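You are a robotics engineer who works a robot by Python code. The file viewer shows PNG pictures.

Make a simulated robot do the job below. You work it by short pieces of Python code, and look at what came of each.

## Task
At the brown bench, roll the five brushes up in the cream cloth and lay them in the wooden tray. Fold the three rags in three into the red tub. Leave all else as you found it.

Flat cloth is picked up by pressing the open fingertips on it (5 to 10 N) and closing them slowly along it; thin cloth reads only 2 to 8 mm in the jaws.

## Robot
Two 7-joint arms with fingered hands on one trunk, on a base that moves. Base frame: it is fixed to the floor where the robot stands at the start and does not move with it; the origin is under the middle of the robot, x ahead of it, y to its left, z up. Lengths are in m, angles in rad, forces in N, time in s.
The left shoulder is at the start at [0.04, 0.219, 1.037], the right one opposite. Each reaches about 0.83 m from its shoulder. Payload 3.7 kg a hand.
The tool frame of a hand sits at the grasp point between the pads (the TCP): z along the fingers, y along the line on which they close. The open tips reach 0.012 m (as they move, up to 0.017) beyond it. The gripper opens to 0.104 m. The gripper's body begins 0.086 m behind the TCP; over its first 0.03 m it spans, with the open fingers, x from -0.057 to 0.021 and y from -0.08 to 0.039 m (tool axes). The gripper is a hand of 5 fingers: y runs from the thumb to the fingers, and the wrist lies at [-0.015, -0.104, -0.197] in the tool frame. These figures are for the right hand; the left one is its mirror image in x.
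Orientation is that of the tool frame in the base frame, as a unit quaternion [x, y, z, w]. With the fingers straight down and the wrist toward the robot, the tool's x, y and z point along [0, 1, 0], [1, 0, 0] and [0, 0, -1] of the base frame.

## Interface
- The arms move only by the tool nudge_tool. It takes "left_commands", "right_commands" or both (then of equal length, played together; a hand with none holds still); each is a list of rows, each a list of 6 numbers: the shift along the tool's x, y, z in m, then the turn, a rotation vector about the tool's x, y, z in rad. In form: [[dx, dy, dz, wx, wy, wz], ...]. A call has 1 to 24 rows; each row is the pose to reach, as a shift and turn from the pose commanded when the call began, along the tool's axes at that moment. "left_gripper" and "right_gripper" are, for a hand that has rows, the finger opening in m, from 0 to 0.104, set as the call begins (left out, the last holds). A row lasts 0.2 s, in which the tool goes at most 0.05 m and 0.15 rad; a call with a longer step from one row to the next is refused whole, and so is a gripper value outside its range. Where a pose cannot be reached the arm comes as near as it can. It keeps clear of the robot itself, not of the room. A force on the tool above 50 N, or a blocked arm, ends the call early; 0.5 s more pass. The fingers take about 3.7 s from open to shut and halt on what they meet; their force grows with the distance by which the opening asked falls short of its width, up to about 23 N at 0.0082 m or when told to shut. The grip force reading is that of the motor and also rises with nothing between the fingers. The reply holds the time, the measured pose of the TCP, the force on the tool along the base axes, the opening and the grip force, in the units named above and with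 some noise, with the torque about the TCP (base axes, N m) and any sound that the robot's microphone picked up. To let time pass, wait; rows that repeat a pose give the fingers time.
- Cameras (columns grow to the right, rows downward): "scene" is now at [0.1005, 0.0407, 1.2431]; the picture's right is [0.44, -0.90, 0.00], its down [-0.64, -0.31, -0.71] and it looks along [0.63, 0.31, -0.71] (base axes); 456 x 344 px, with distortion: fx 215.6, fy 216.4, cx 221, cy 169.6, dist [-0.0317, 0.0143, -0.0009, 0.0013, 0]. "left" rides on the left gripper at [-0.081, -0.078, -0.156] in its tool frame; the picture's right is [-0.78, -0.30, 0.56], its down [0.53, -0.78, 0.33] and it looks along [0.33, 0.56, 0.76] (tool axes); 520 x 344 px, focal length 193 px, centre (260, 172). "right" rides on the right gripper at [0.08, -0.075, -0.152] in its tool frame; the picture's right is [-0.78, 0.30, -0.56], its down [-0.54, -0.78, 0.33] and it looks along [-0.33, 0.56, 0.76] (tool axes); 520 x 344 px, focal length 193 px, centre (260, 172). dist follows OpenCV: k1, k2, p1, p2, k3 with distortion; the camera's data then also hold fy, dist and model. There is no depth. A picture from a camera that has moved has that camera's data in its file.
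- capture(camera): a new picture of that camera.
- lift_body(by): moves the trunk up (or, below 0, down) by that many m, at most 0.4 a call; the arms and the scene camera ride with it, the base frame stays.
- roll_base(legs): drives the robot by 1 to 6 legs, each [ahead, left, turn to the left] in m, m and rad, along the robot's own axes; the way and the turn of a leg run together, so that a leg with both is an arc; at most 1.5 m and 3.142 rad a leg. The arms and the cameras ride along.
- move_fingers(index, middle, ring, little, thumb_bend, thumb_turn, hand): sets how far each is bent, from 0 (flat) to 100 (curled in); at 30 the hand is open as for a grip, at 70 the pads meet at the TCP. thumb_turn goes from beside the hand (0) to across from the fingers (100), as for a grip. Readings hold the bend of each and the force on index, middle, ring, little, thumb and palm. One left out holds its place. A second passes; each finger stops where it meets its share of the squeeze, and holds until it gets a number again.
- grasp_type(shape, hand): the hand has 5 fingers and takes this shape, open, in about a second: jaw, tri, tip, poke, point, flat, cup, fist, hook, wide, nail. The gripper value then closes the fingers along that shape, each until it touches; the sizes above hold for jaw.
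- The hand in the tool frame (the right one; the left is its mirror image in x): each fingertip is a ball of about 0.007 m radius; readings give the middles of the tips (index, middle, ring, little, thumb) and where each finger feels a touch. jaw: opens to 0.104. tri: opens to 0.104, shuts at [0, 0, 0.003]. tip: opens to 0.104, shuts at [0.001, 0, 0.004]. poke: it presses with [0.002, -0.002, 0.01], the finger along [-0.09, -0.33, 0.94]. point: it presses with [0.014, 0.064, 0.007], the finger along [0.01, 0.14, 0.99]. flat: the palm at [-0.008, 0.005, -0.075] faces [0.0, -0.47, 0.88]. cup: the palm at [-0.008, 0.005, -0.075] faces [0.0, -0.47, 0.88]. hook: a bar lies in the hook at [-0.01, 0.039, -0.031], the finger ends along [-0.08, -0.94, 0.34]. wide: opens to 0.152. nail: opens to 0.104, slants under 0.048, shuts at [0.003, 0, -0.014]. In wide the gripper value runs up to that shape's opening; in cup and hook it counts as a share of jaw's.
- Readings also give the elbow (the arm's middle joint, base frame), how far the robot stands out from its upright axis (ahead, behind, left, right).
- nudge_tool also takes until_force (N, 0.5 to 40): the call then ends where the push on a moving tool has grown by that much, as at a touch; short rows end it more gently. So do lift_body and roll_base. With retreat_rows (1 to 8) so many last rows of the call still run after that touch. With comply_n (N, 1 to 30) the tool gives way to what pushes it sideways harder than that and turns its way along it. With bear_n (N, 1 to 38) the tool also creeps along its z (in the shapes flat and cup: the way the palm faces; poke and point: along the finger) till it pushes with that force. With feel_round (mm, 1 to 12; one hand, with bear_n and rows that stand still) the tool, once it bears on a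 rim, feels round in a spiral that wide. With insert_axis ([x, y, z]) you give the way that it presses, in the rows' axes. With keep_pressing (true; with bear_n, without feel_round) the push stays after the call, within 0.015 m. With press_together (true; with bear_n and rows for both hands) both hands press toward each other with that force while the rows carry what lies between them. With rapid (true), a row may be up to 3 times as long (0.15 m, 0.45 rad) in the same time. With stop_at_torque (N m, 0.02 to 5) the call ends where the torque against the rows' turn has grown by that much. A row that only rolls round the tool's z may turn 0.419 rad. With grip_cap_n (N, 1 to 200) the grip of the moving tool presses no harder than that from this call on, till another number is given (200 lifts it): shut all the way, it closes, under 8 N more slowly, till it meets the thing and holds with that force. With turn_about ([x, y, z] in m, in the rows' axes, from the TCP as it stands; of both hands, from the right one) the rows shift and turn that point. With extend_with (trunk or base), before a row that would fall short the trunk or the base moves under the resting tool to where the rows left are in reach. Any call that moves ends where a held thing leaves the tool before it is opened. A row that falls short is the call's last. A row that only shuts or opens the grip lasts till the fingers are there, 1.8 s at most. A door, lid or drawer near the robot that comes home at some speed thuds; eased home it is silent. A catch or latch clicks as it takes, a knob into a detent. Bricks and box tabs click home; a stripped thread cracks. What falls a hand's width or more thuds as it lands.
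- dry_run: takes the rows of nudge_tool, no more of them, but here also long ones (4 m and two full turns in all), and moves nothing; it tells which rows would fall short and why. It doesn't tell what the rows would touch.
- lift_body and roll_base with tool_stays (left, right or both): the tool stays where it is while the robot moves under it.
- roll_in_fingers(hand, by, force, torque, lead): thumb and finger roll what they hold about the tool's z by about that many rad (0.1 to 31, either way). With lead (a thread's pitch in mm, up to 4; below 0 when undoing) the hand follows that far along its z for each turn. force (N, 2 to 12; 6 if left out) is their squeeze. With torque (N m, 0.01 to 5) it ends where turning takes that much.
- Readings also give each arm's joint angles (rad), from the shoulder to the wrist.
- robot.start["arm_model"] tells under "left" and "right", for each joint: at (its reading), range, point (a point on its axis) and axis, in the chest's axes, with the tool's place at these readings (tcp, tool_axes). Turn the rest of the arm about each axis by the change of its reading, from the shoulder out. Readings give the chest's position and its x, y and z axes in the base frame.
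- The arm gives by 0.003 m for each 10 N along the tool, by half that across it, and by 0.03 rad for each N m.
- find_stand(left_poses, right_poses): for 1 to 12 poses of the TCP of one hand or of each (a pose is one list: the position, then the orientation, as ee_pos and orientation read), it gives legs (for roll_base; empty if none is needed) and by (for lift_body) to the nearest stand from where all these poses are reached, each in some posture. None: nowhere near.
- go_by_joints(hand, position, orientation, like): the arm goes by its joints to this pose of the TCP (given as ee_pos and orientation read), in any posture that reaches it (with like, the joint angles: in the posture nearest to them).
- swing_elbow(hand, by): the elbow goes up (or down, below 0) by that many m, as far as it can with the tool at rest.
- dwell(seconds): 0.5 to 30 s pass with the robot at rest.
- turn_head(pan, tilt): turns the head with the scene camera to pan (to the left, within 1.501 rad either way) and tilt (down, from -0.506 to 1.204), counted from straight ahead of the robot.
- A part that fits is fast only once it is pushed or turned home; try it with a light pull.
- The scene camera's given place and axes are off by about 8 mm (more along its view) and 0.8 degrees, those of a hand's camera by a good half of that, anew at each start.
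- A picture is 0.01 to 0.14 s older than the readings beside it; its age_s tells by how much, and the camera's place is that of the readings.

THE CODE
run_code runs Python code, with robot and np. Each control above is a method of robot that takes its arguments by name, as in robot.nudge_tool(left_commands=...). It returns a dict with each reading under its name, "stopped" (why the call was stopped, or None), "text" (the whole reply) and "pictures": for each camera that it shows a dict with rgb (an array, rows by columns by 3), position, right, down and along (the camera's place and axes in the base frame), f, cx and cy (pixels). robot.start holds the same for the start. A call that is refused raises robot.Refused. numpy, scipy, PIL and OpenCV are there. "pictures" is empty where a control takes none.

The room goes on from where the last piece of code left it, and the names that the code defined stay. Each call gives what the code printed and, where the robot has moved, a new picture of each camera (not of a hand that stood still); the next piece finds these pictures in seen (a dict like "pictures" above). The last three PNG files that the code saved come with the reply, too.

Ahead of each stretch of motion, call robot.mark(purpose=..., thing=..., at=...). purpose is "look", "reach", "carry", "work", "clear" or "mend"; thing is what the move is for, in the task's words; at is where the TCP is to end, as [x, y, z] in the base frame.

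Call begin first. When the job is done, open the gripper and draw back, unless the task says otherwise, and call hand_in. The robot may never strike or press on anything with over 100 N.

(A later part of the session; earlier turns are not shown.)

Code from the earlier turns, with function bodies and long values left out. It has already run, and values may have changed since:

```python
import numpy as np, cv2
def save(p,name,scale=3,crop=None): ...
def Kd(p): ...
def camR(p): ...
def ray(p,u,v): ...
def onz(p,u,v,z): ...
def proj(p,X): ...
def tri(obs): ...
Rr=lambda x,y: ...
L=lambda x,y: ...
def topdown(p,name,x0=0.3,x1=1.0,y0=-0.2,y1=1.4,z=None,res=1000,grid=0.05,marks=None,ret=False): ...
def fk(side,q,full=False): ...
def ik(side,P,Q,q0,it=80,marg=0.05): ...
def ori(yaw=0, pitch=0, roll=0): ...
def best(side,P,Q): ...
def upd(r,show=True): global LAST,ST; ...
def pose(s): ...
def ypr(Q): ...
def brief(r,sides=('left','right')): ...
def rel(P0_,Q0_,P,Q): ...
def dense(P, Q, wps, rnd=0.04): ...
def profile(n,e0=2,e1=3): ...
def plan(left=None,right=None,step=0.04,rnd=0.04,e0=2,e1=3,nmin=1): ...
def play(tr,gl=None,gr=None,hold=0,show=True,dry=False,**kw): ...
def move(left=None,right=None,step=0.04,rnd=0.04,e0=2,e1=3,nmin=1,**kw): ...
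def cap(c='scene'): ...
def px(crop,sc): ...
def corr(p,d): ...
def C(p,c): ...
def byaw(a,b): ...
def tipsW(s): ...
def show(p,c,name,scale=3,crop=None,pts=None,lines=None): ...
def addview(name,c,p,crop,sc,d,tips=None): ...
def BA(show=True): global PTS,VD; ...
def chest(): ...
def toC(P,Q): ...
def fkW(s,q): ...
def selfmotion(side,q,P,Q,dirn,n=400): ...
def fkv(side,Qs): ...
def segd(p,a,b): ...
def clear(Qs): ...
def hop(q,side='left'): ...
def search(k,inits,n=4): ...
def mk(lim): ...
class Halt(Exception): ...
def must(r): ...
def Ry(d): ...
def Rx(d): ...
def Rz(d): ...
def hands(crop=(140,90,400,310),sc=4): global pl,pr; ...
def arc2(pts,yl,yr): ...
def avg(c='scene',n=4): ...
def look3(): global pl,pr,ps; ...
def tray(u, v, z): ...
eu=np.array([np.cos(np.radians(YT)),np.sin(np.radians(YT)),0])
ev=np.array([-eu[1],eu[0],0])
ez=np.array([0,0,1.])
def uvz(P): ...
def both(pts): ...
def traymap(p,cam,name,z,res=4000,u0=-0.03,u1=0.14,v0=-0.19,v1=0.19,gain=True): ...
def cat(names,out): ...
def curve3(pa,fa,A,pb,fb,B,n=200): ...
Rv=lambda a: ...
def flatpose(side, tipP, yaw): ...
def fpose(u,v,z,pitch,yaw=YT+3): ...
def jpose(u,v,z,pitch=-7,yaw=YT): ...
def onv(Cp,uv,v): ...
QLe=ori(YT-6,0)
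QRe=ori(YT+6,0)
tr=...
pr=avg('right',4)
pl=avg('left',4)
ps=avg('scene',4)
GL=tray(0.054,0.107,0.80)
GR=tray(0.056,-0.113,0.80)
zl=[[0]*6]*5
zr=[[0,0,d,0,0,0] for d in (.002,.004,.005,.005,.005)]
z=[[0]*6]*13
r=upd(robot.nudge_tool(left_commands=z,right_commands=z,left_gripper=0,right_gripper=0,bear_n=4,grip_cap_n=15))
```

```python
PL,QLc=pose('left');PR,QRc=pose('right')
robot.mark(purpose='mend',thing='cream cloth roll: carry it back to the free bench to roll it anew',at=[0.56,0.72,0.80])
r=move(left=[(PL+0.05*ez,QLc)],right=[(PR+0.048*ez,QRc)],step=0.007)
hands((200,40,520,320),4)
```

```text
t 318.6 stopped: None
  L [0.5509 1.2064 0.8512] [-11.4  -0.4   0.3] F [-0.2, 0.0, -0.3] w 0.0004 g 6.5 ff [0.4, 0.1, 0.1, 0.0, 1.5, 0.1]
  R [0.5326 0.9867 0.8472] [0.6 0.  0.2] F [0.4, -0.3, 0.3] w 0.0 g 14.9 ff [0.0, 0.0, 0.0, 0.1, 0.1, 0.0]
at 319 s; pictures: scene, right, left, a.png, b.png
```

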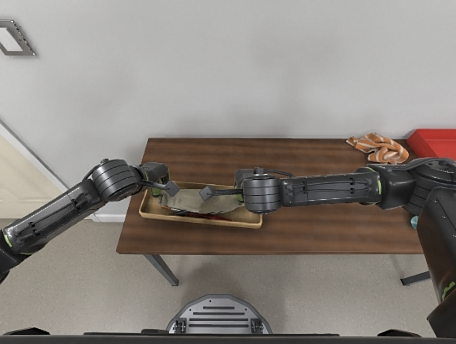

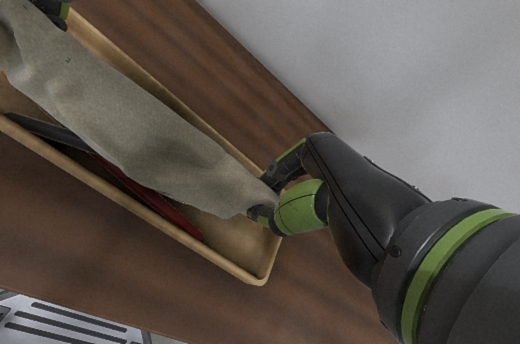

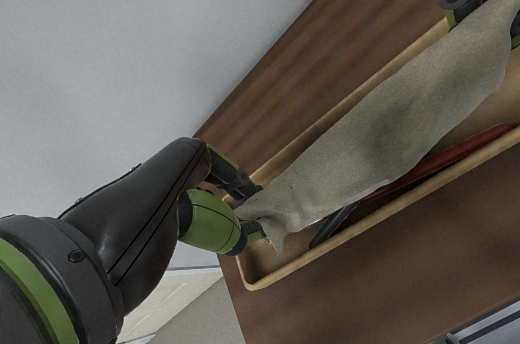

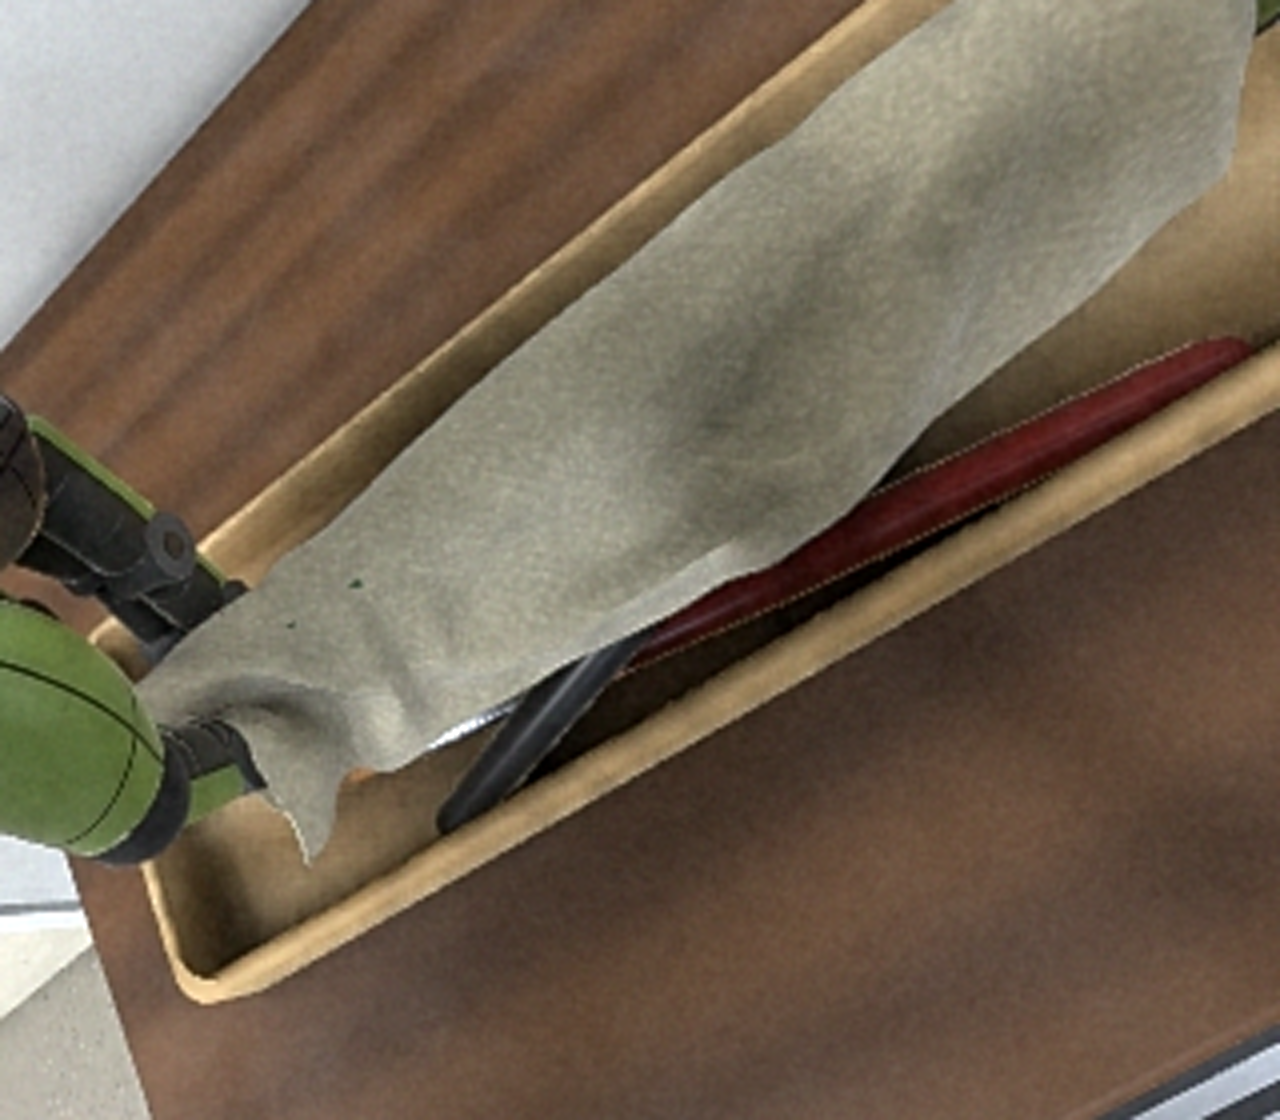

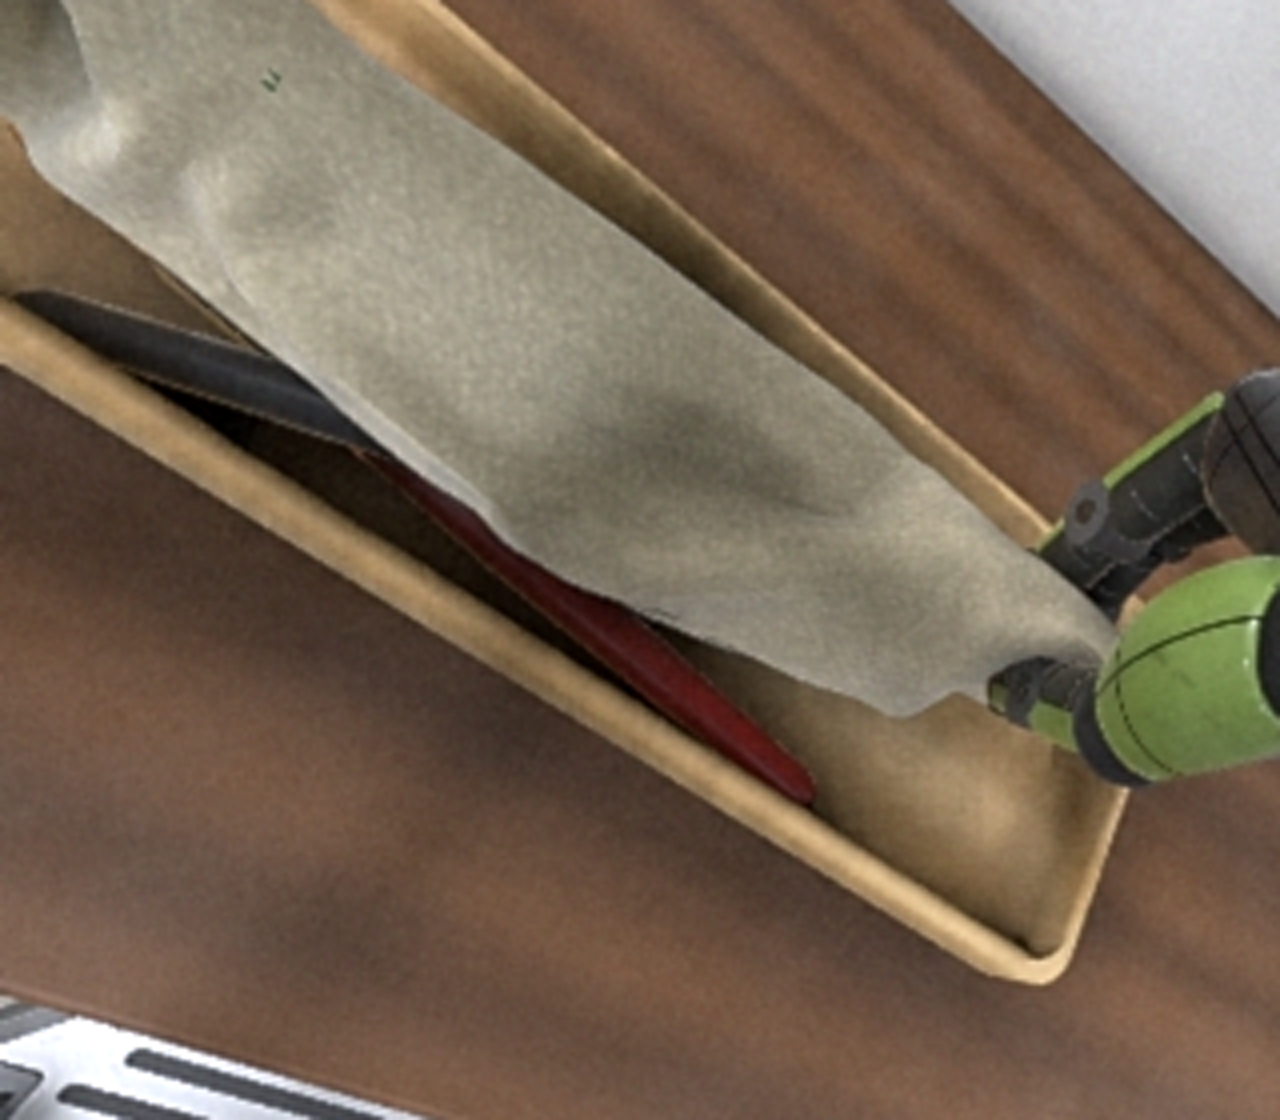

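```python
PL,QLc=pose('left');PR,QRc=pose('right')
r=move(left=[(PL+0.017*ez+0.01*eu,QLc)],right=[(PR+0.017*ez+0.01*eu,QRc)],step=0.007,gl=0,gr=0)
pr=avg('right',3);pl=avg('left',3);ps=avg('scene',4)
show(pl,'left','a.png',4,(200,40,520,320));show(pr,'right','b.png',4,(0,40,320,320));show(ps,'scene','c.png',7,(125,155,285,245))
```

```text
t 321.2 stopped: None
  L [0.561  1.2048 0.8687] [-11.4  -0.4   0.3] F [0.0, 0.1, -0.4] w 0.0006 g 7.5 ff [0.5, 0.1, 0.0, 0.0, 1.4, 0.0]
  R [0.5429 0.9864 0.8643] [ 0.7 -0.1  0.1] F [0.4, -0.2, -0.1] w 0.0 g 14.7 ff [0.1, 0.1, 0.0, 0.0, 0.1, 0.0]
at 322 s; pictures: scene, right, left, a.png, b.png, c.png
```

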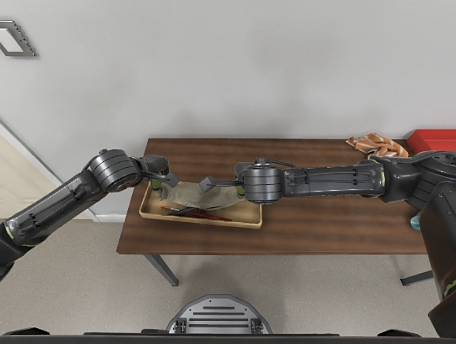

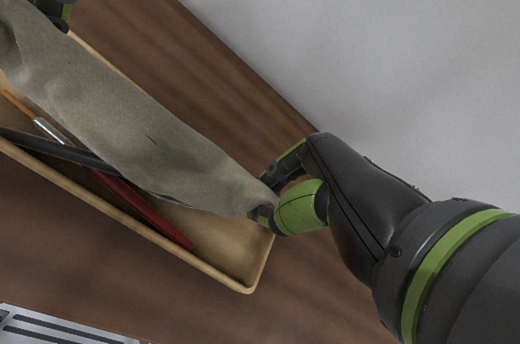

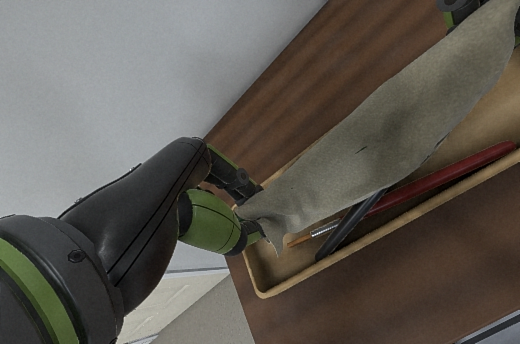

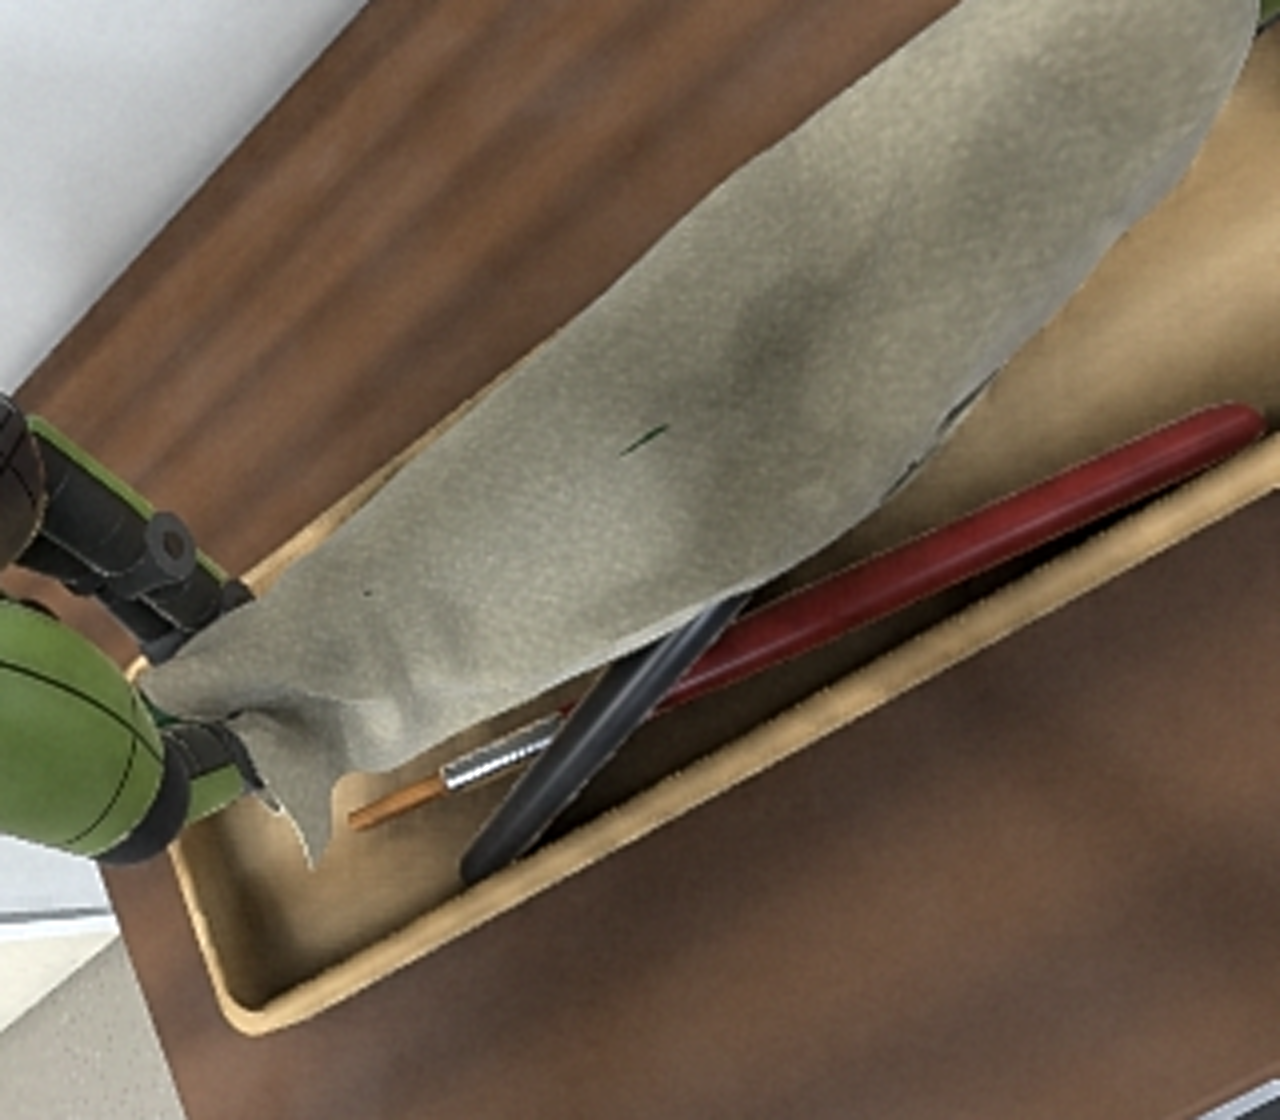

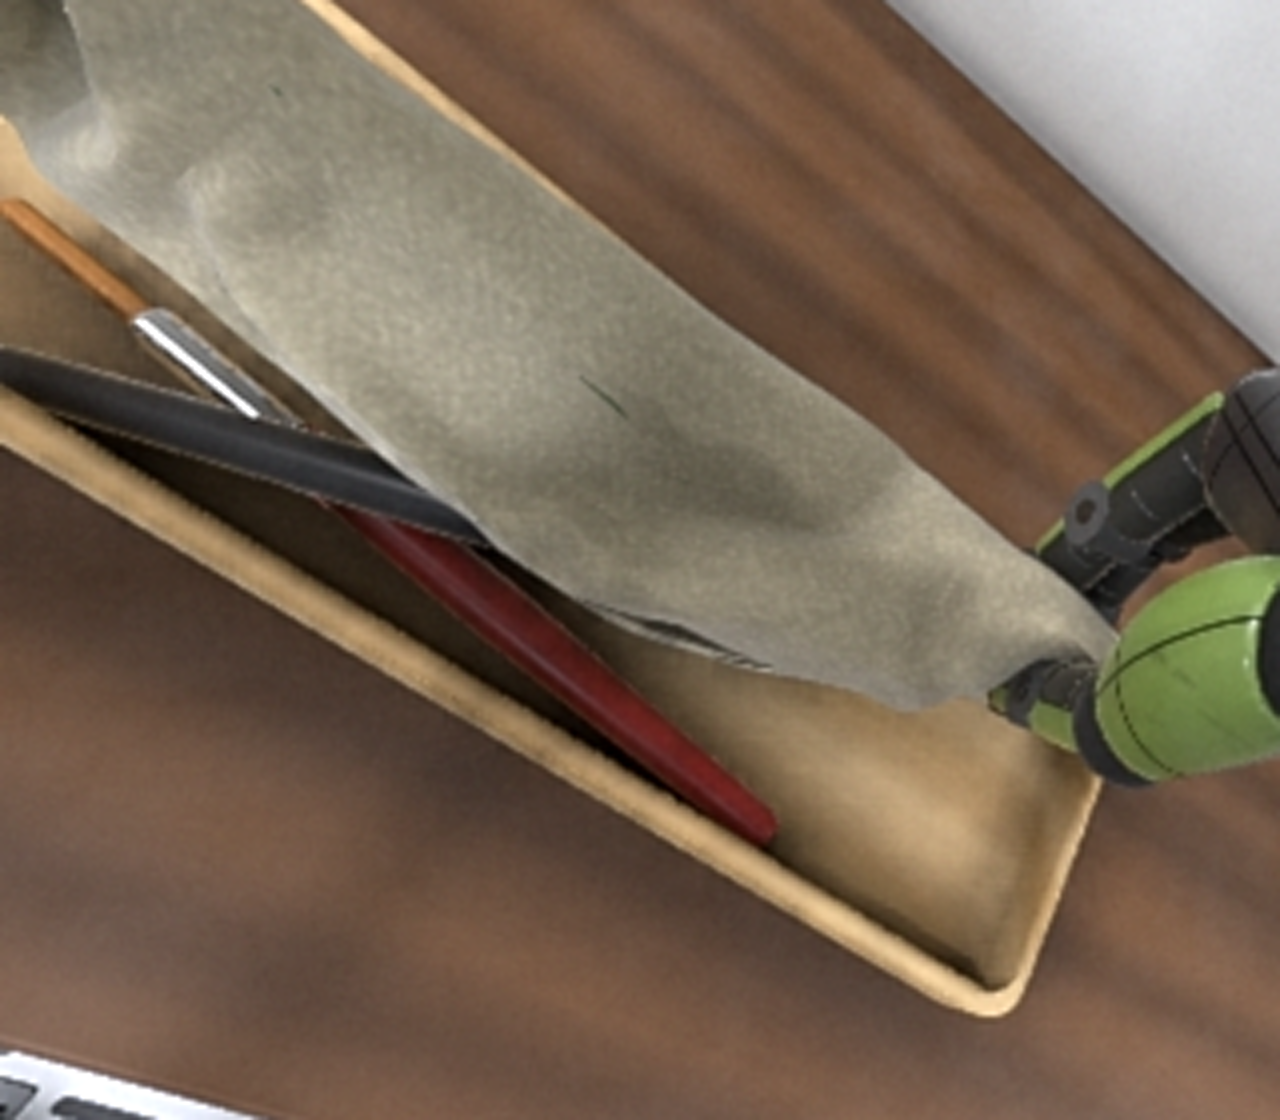

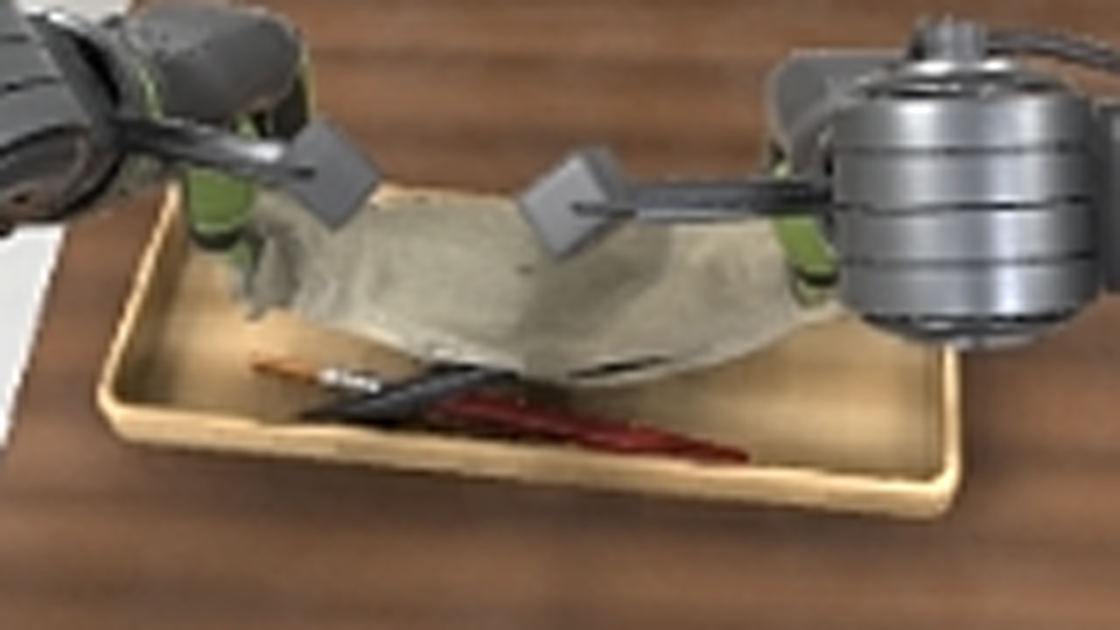

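```python
PL,QLc=pose('left');PR,QRc=pose('right')
r=move(left=[(PL-0.12*ev,QLc)],right=[(PR-0.12*ev,QRc)],step=0.016,e0=3,e1=3)
pr=avg('right',3);pl=avg('left',3);ps=avg('scene',4)
show(pl,'left','a.png',3,(140,40,520,344));show(pr,'right','b.png',3,(0,40,380,344));show(ps,'scene','c.png',6,(125,155,325,245))
```

```text
t 324.6 stopped: None
  L [0.5493 1.0853 0.8682] [-11.3  -0.2   0.3] F [0.0, 0.4, 0.1] w 0.0006 g 6.9 ff [0.4, 0.0, 0.1, 0.0, 1.5, 0.0]
  R [0.531  0.8657 0.8637] [ 0.7 -0.   0. ] F [0.5, 0.2, 0.5] w 0.0 g 15.4 ff [0.0, 0.1, 0.0, 0.0, 0.1, 0.0]
at 325 s; pictures: scene, right, left, a.png, b.png, c.png
```

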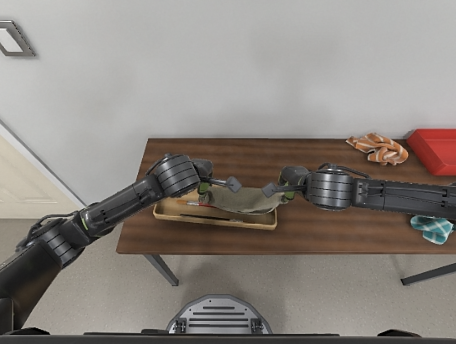

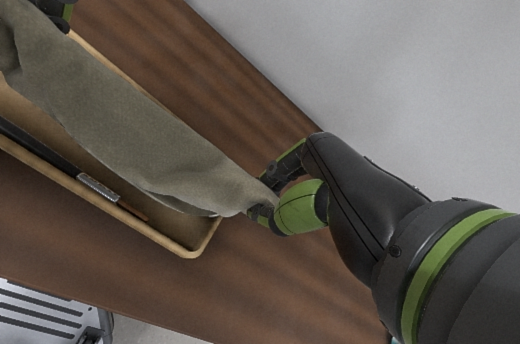

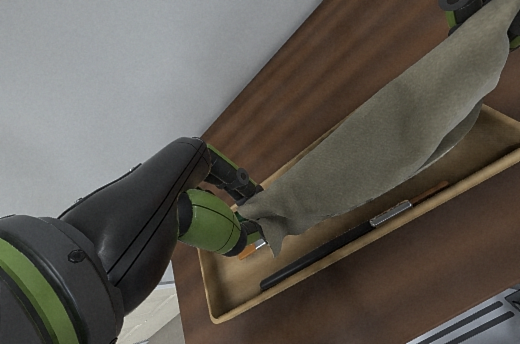

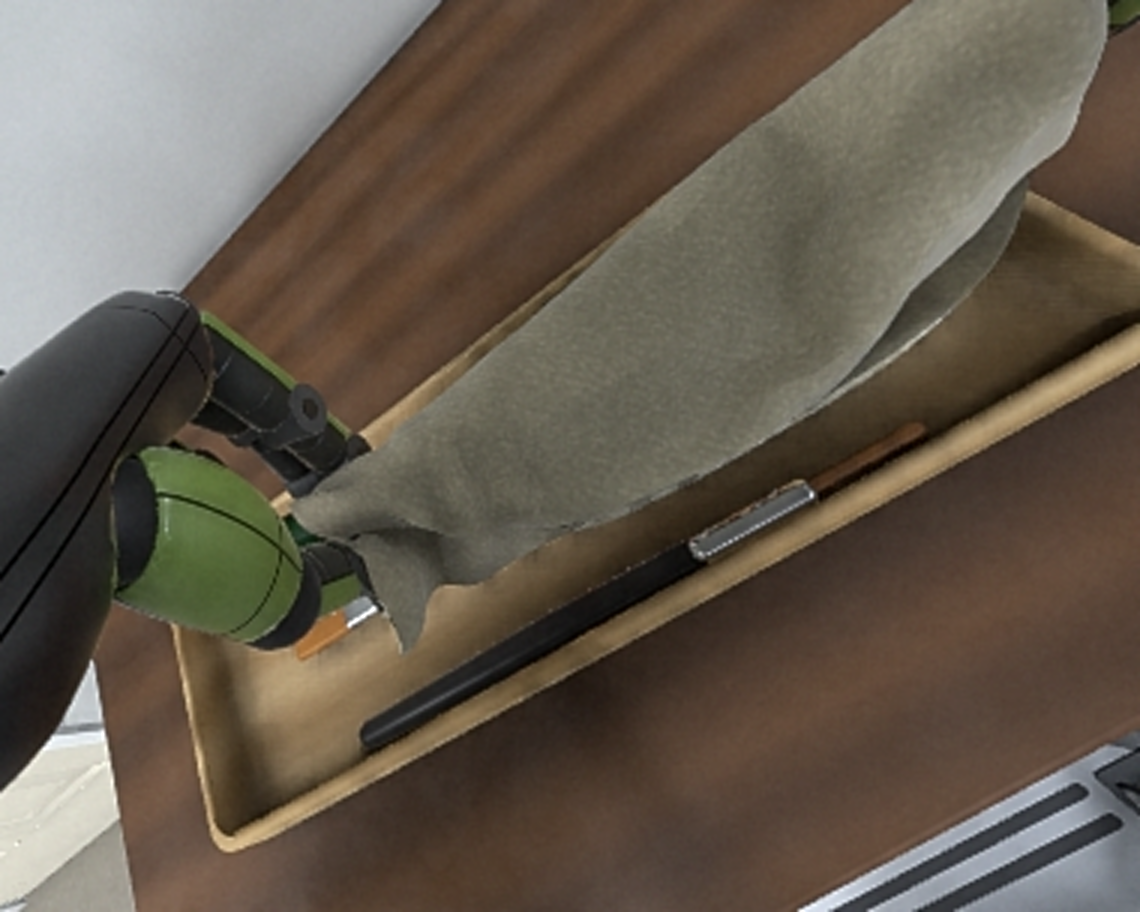

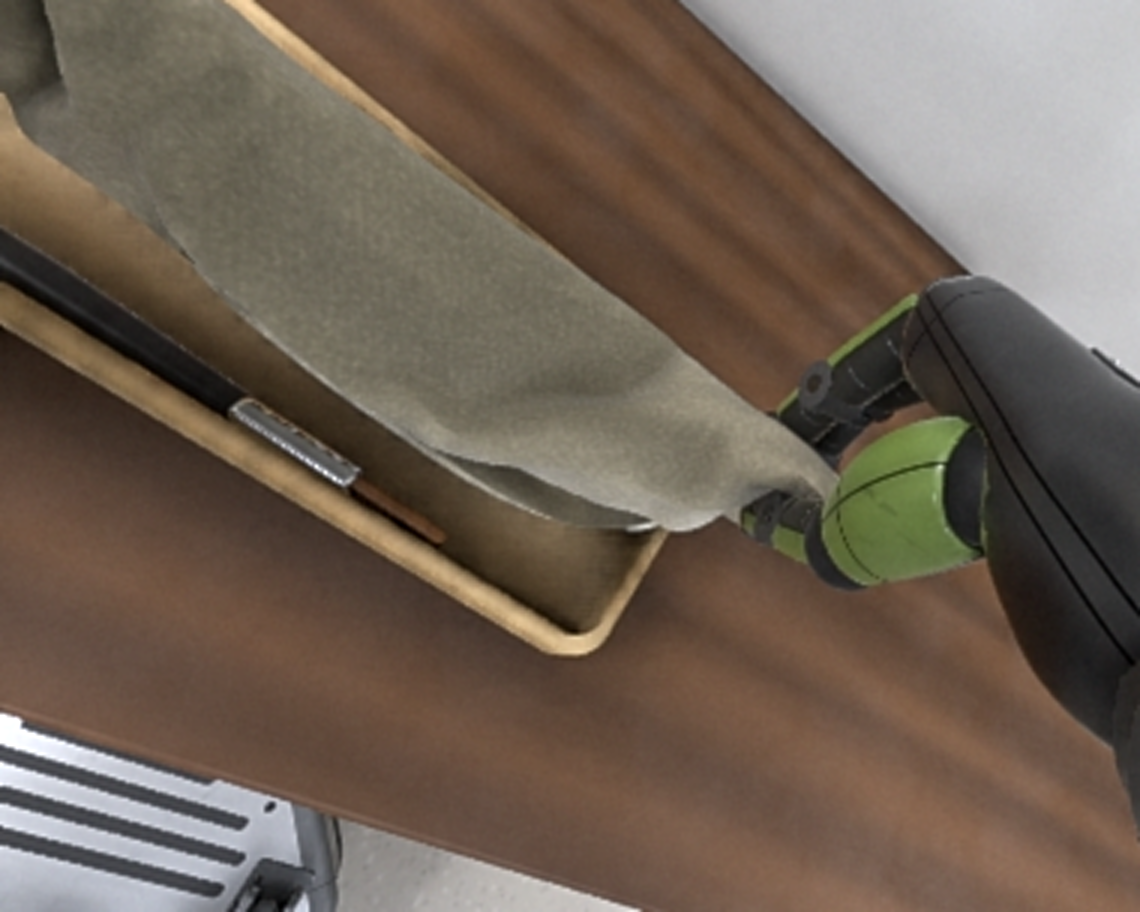

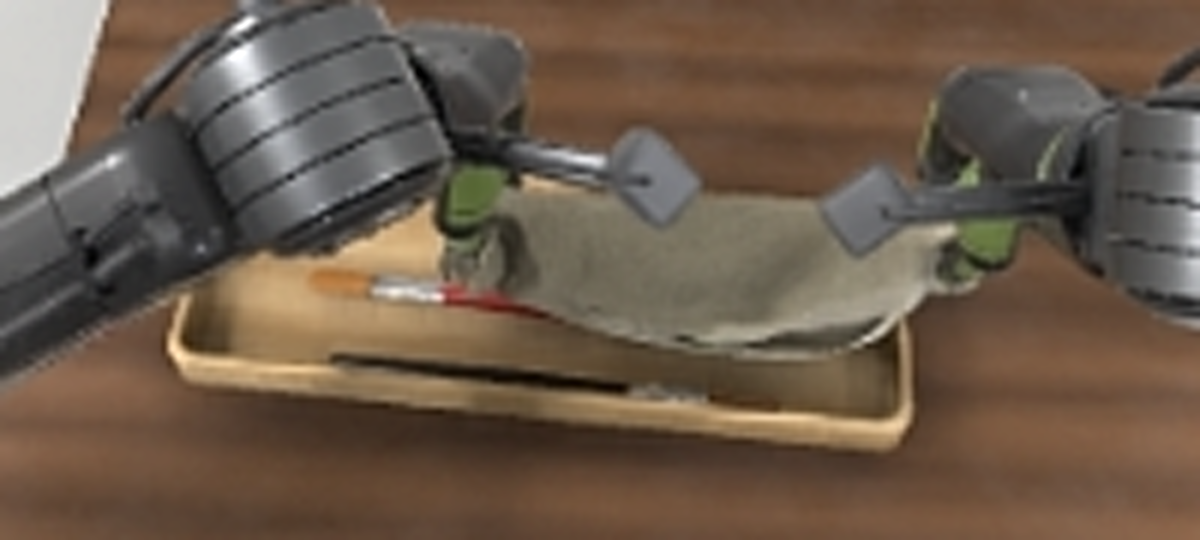

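```python
r=upd(robot.roll_base(legs=[[0,-0.30,0]]))
print(r['robot x, y, heading'])
PL,QLc=pose('left');PR,QRc=pose('right')
pr=avg('right',2);pl=avg('left',2);ps=avg('scene',4)
show(pl,'left','a.png',3,(140,40,520,344));show(pr,'right','b.png',3,(0,40,380,344));topdown(C(ps,'scene'),'c.png',0.38,0.86,0.25,1.35,res=1200)
```

```text
t 335.3 stopped: None
  L [0.5484 0.783  0.8686] [-11.4  -0.2   0.3] F [0.1, 1.1, 0.3] w 0.0006 g 7.1 ff [0.5, 0.1, 0.1, 0.0, 1.3, 0.1]
  R [0.5295 0.5645 0.8637] [ 0.7 -0.   0. ] F [0.6, -0.2, 0.0] w 0.0 g 15.1 ff [0.1, 0.0, 0.0, 0.0, 0.1, 0.0]
[0.1169, 0.7489, -0.007]
at 338 s; pictures: scene, right, left, a.png, b.png, c.png
```

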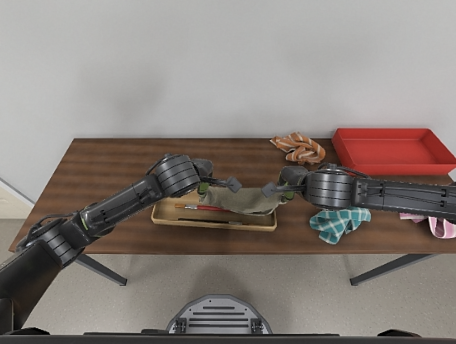

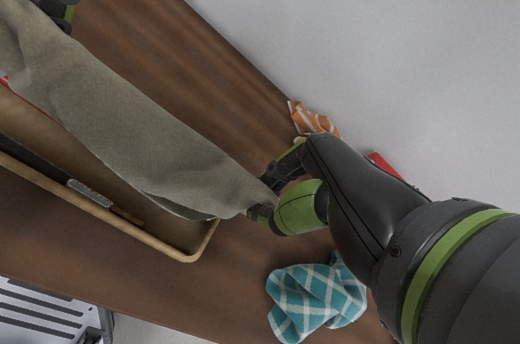

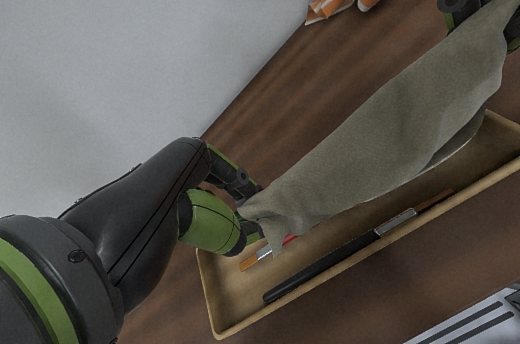

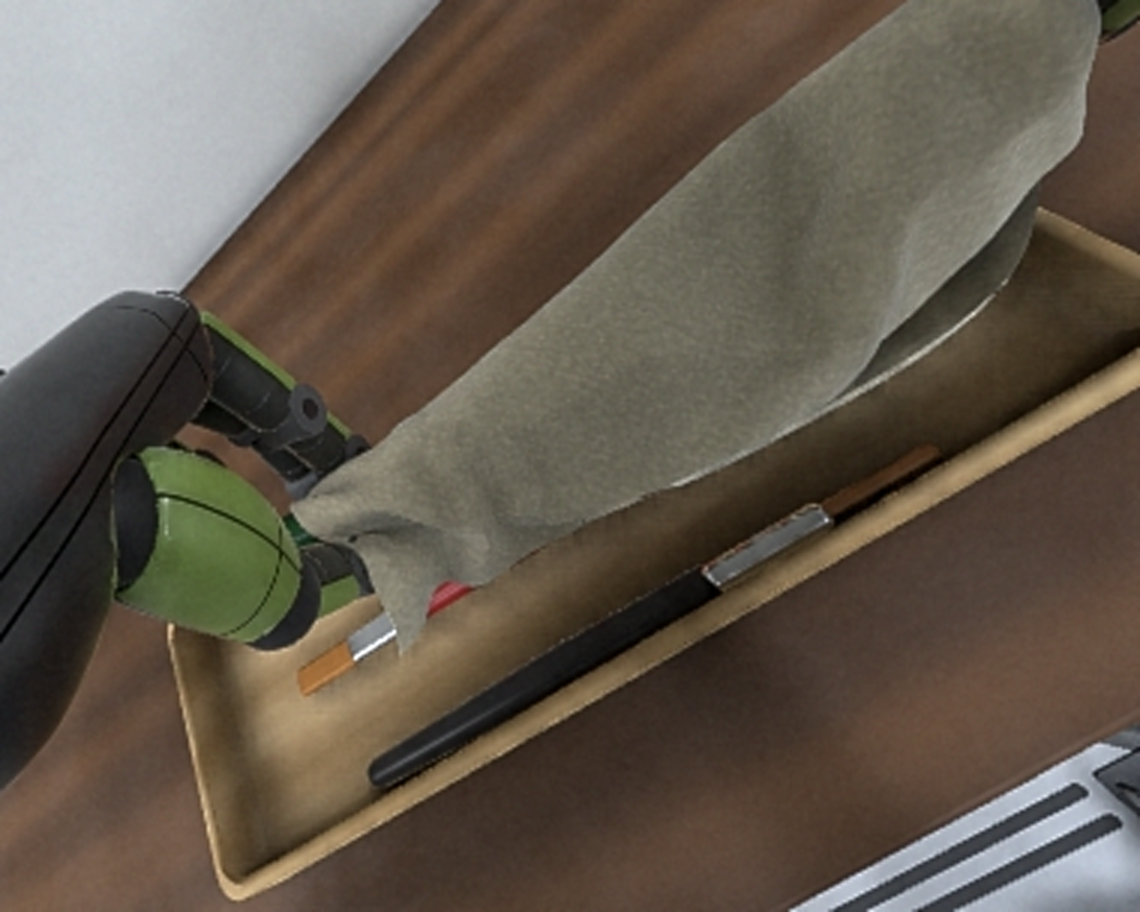

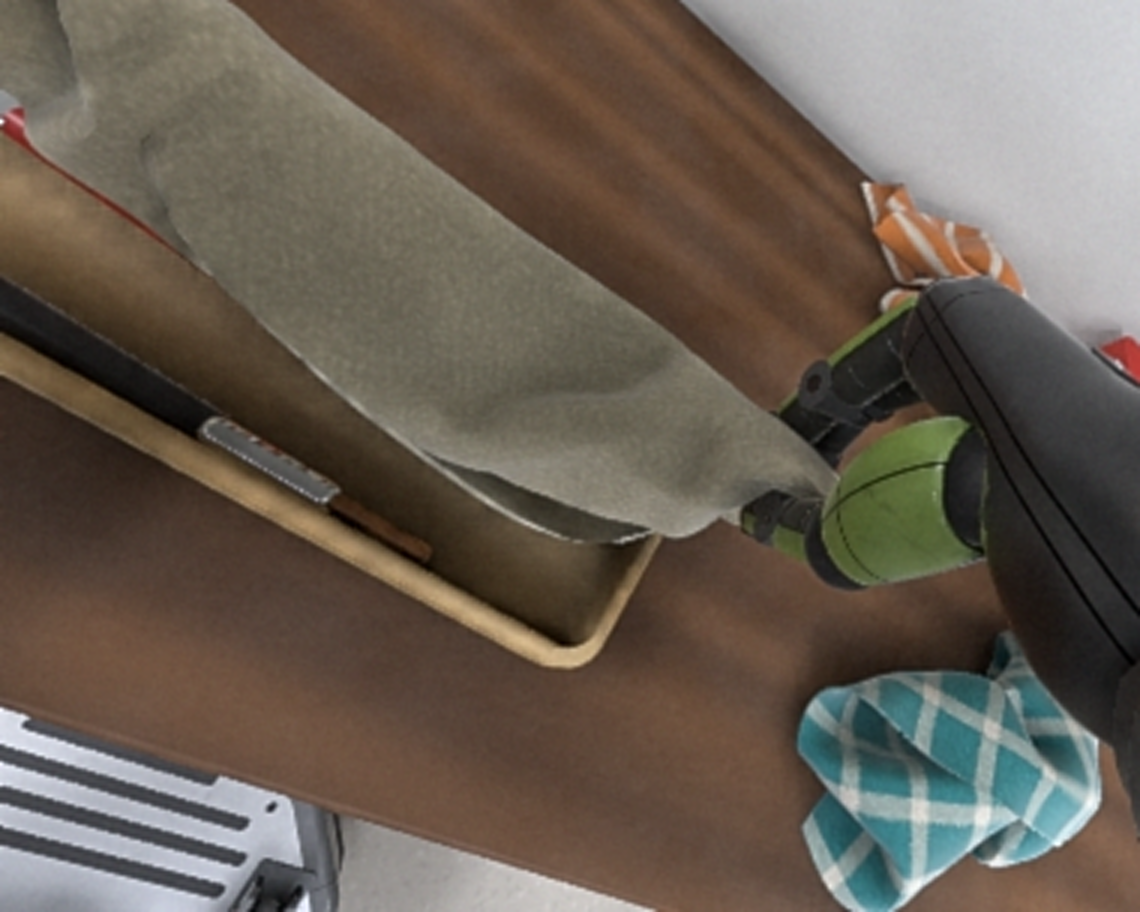

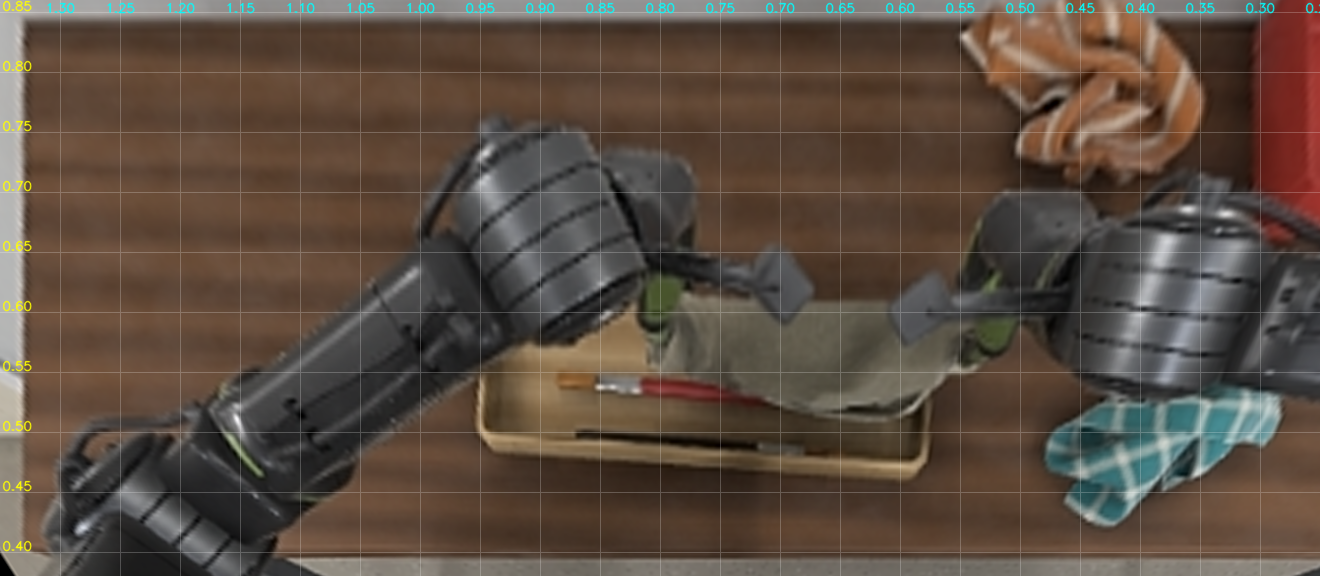

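```python
PL,QLc=pose('left');PR,QRc=pose('right')
robot.mark(purpose='mend',thing='cream cloth: lift it clear of the tray it hooked',at=[0.56,0.69,0.92])
d1=np.array([0,0.015,0.008]);d2=np.array([0.015,0.02,0.055])
r=move(left=[(PL+d1,QLc),(PL+d2,QLc)],right=[(PR+d1,QRc),(PR+d2,QRc)],step=0.009,rnd=0.008)
pr=avg('right',2);pl=avg('left',2);ps=avg('scene',4)
show(pl,'left','a.png',3,(140,40,520,344));show(pr,'right','b.png',3,(0,40,380,344));show(ps,'scene','c.png',7,(135,145,305,245))
```

```text
t 340.3 stopped: None
  L [0.5635 0.8042 0.9236] [-11.3  -0.2   0.3] F [-0.3, 0.2, -0.1] w 0.0006 g 6.7 ff [0.5, 0.1, 0.0, 0.0, 1.4, 0.0]
  R [0.5446 0.5855 0.919 ] [ 0.6 -0.1 -0.1] F [0.4, 0.2, 0.0] w 0.0 g 14.7 ff [0.1, 0.0, 0.0, 0.0, 0.2, 0.0]
at 343 s; pictures: scene, right, left, a.png, b.png, c.png
```

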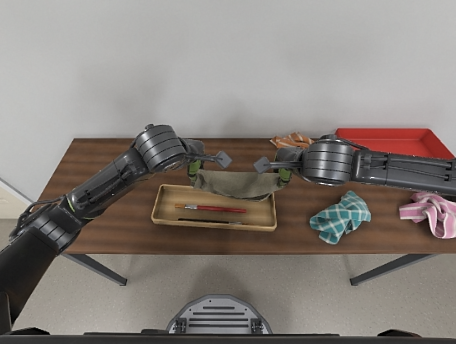

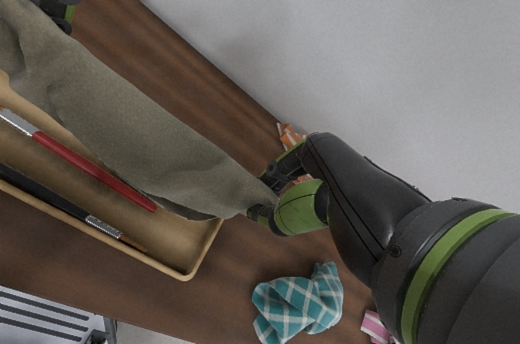

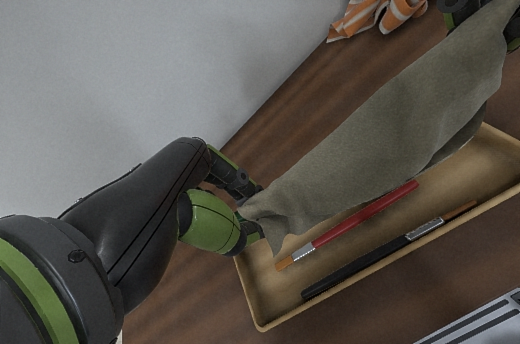

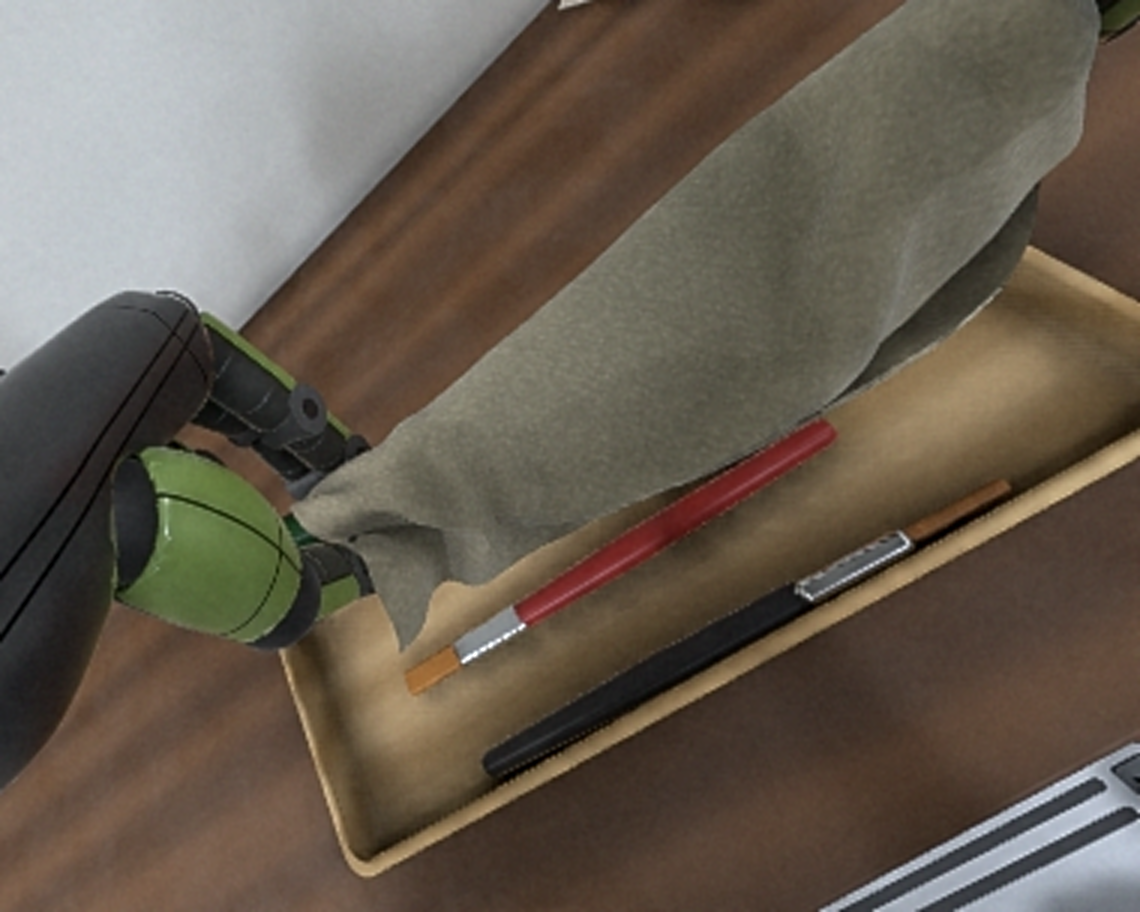

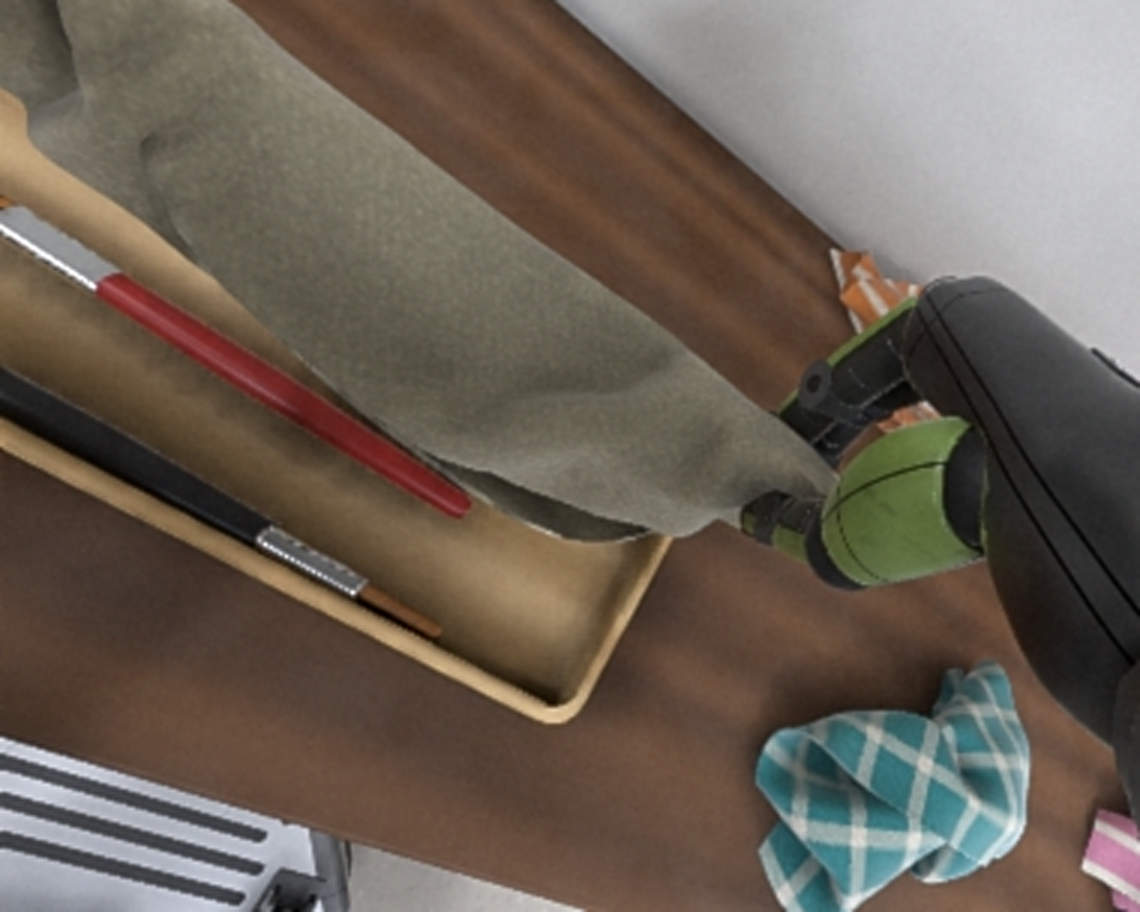

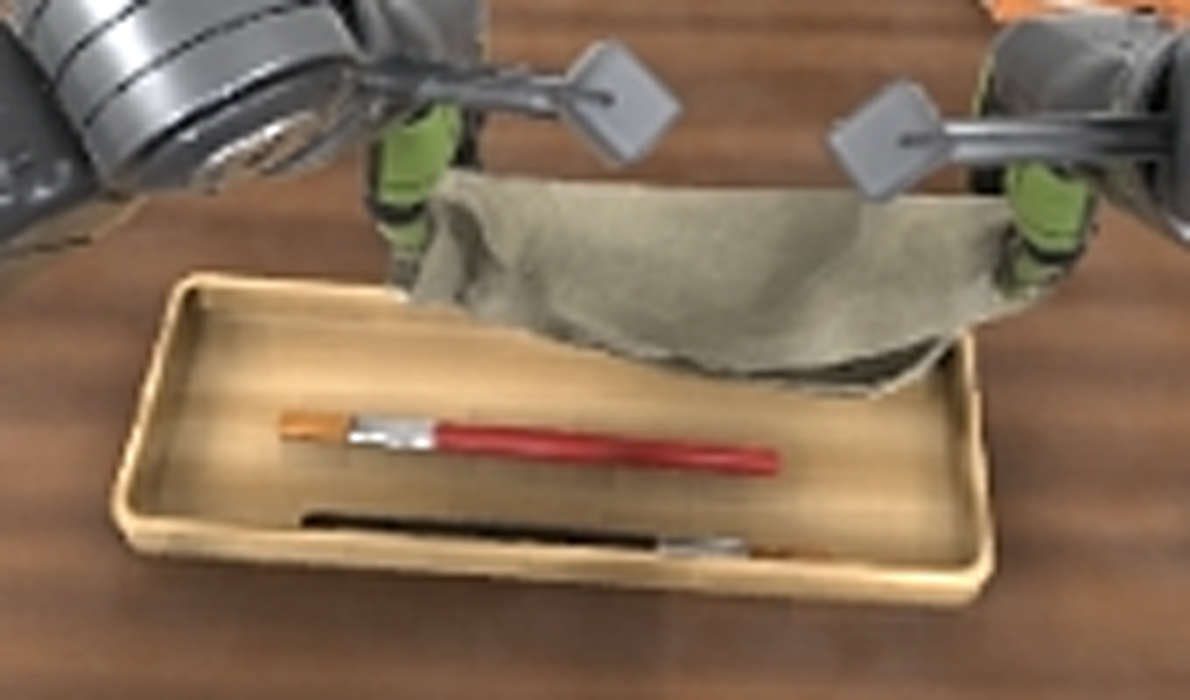

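```python
PL,QLc=pose('left');PR,QRc=pose('right')
robot.mark(purpose='mend',thing='cream cloth: set it down behind the tray',at=[0.715,0.70,0.80])
QLe2=ori(-6);QRe2=ori(6)
r=move(left=[([0.685,0.815,0.922],QLe2),([0.692,0.815,0.86],QLe2),([0.718,0.815,0.803],QLe2)],right=[([0.682,0.596,0.917],QRe2),([0.690,0.596,0.855],QRe2),([0.716,0.596,0.797],QRe2)],step=0.022,rnd=0.025,e1=5)
pr=avg('right',2);pl=avg('left',2)
show(pl,'left','a.png',3,(140,0,520,304));show(pr,'right','b.png',3,(0,0,380,304))
```

```text
t 346.6 stopped: None
  L [0.7177 0.8141 0.803 ] [-6.3  0.2 -0.1] F [-0.3, 0.1, 1.0] w 0.0014 g 6.4 ff [0.4, 0.0, 0.0, 0.0, 1.2, 0.1]
  R [0.7165 0.5955 0.7971] [5.8 0.3 0.2] F [0.7, -0.2, 0.8] w 0.0 g 15.3 ff [0.0, 0.0, 0.1, 0.1, 0.0, 0.0]
at 347 s; pictures: scene, right, left, a.png, b.png
```

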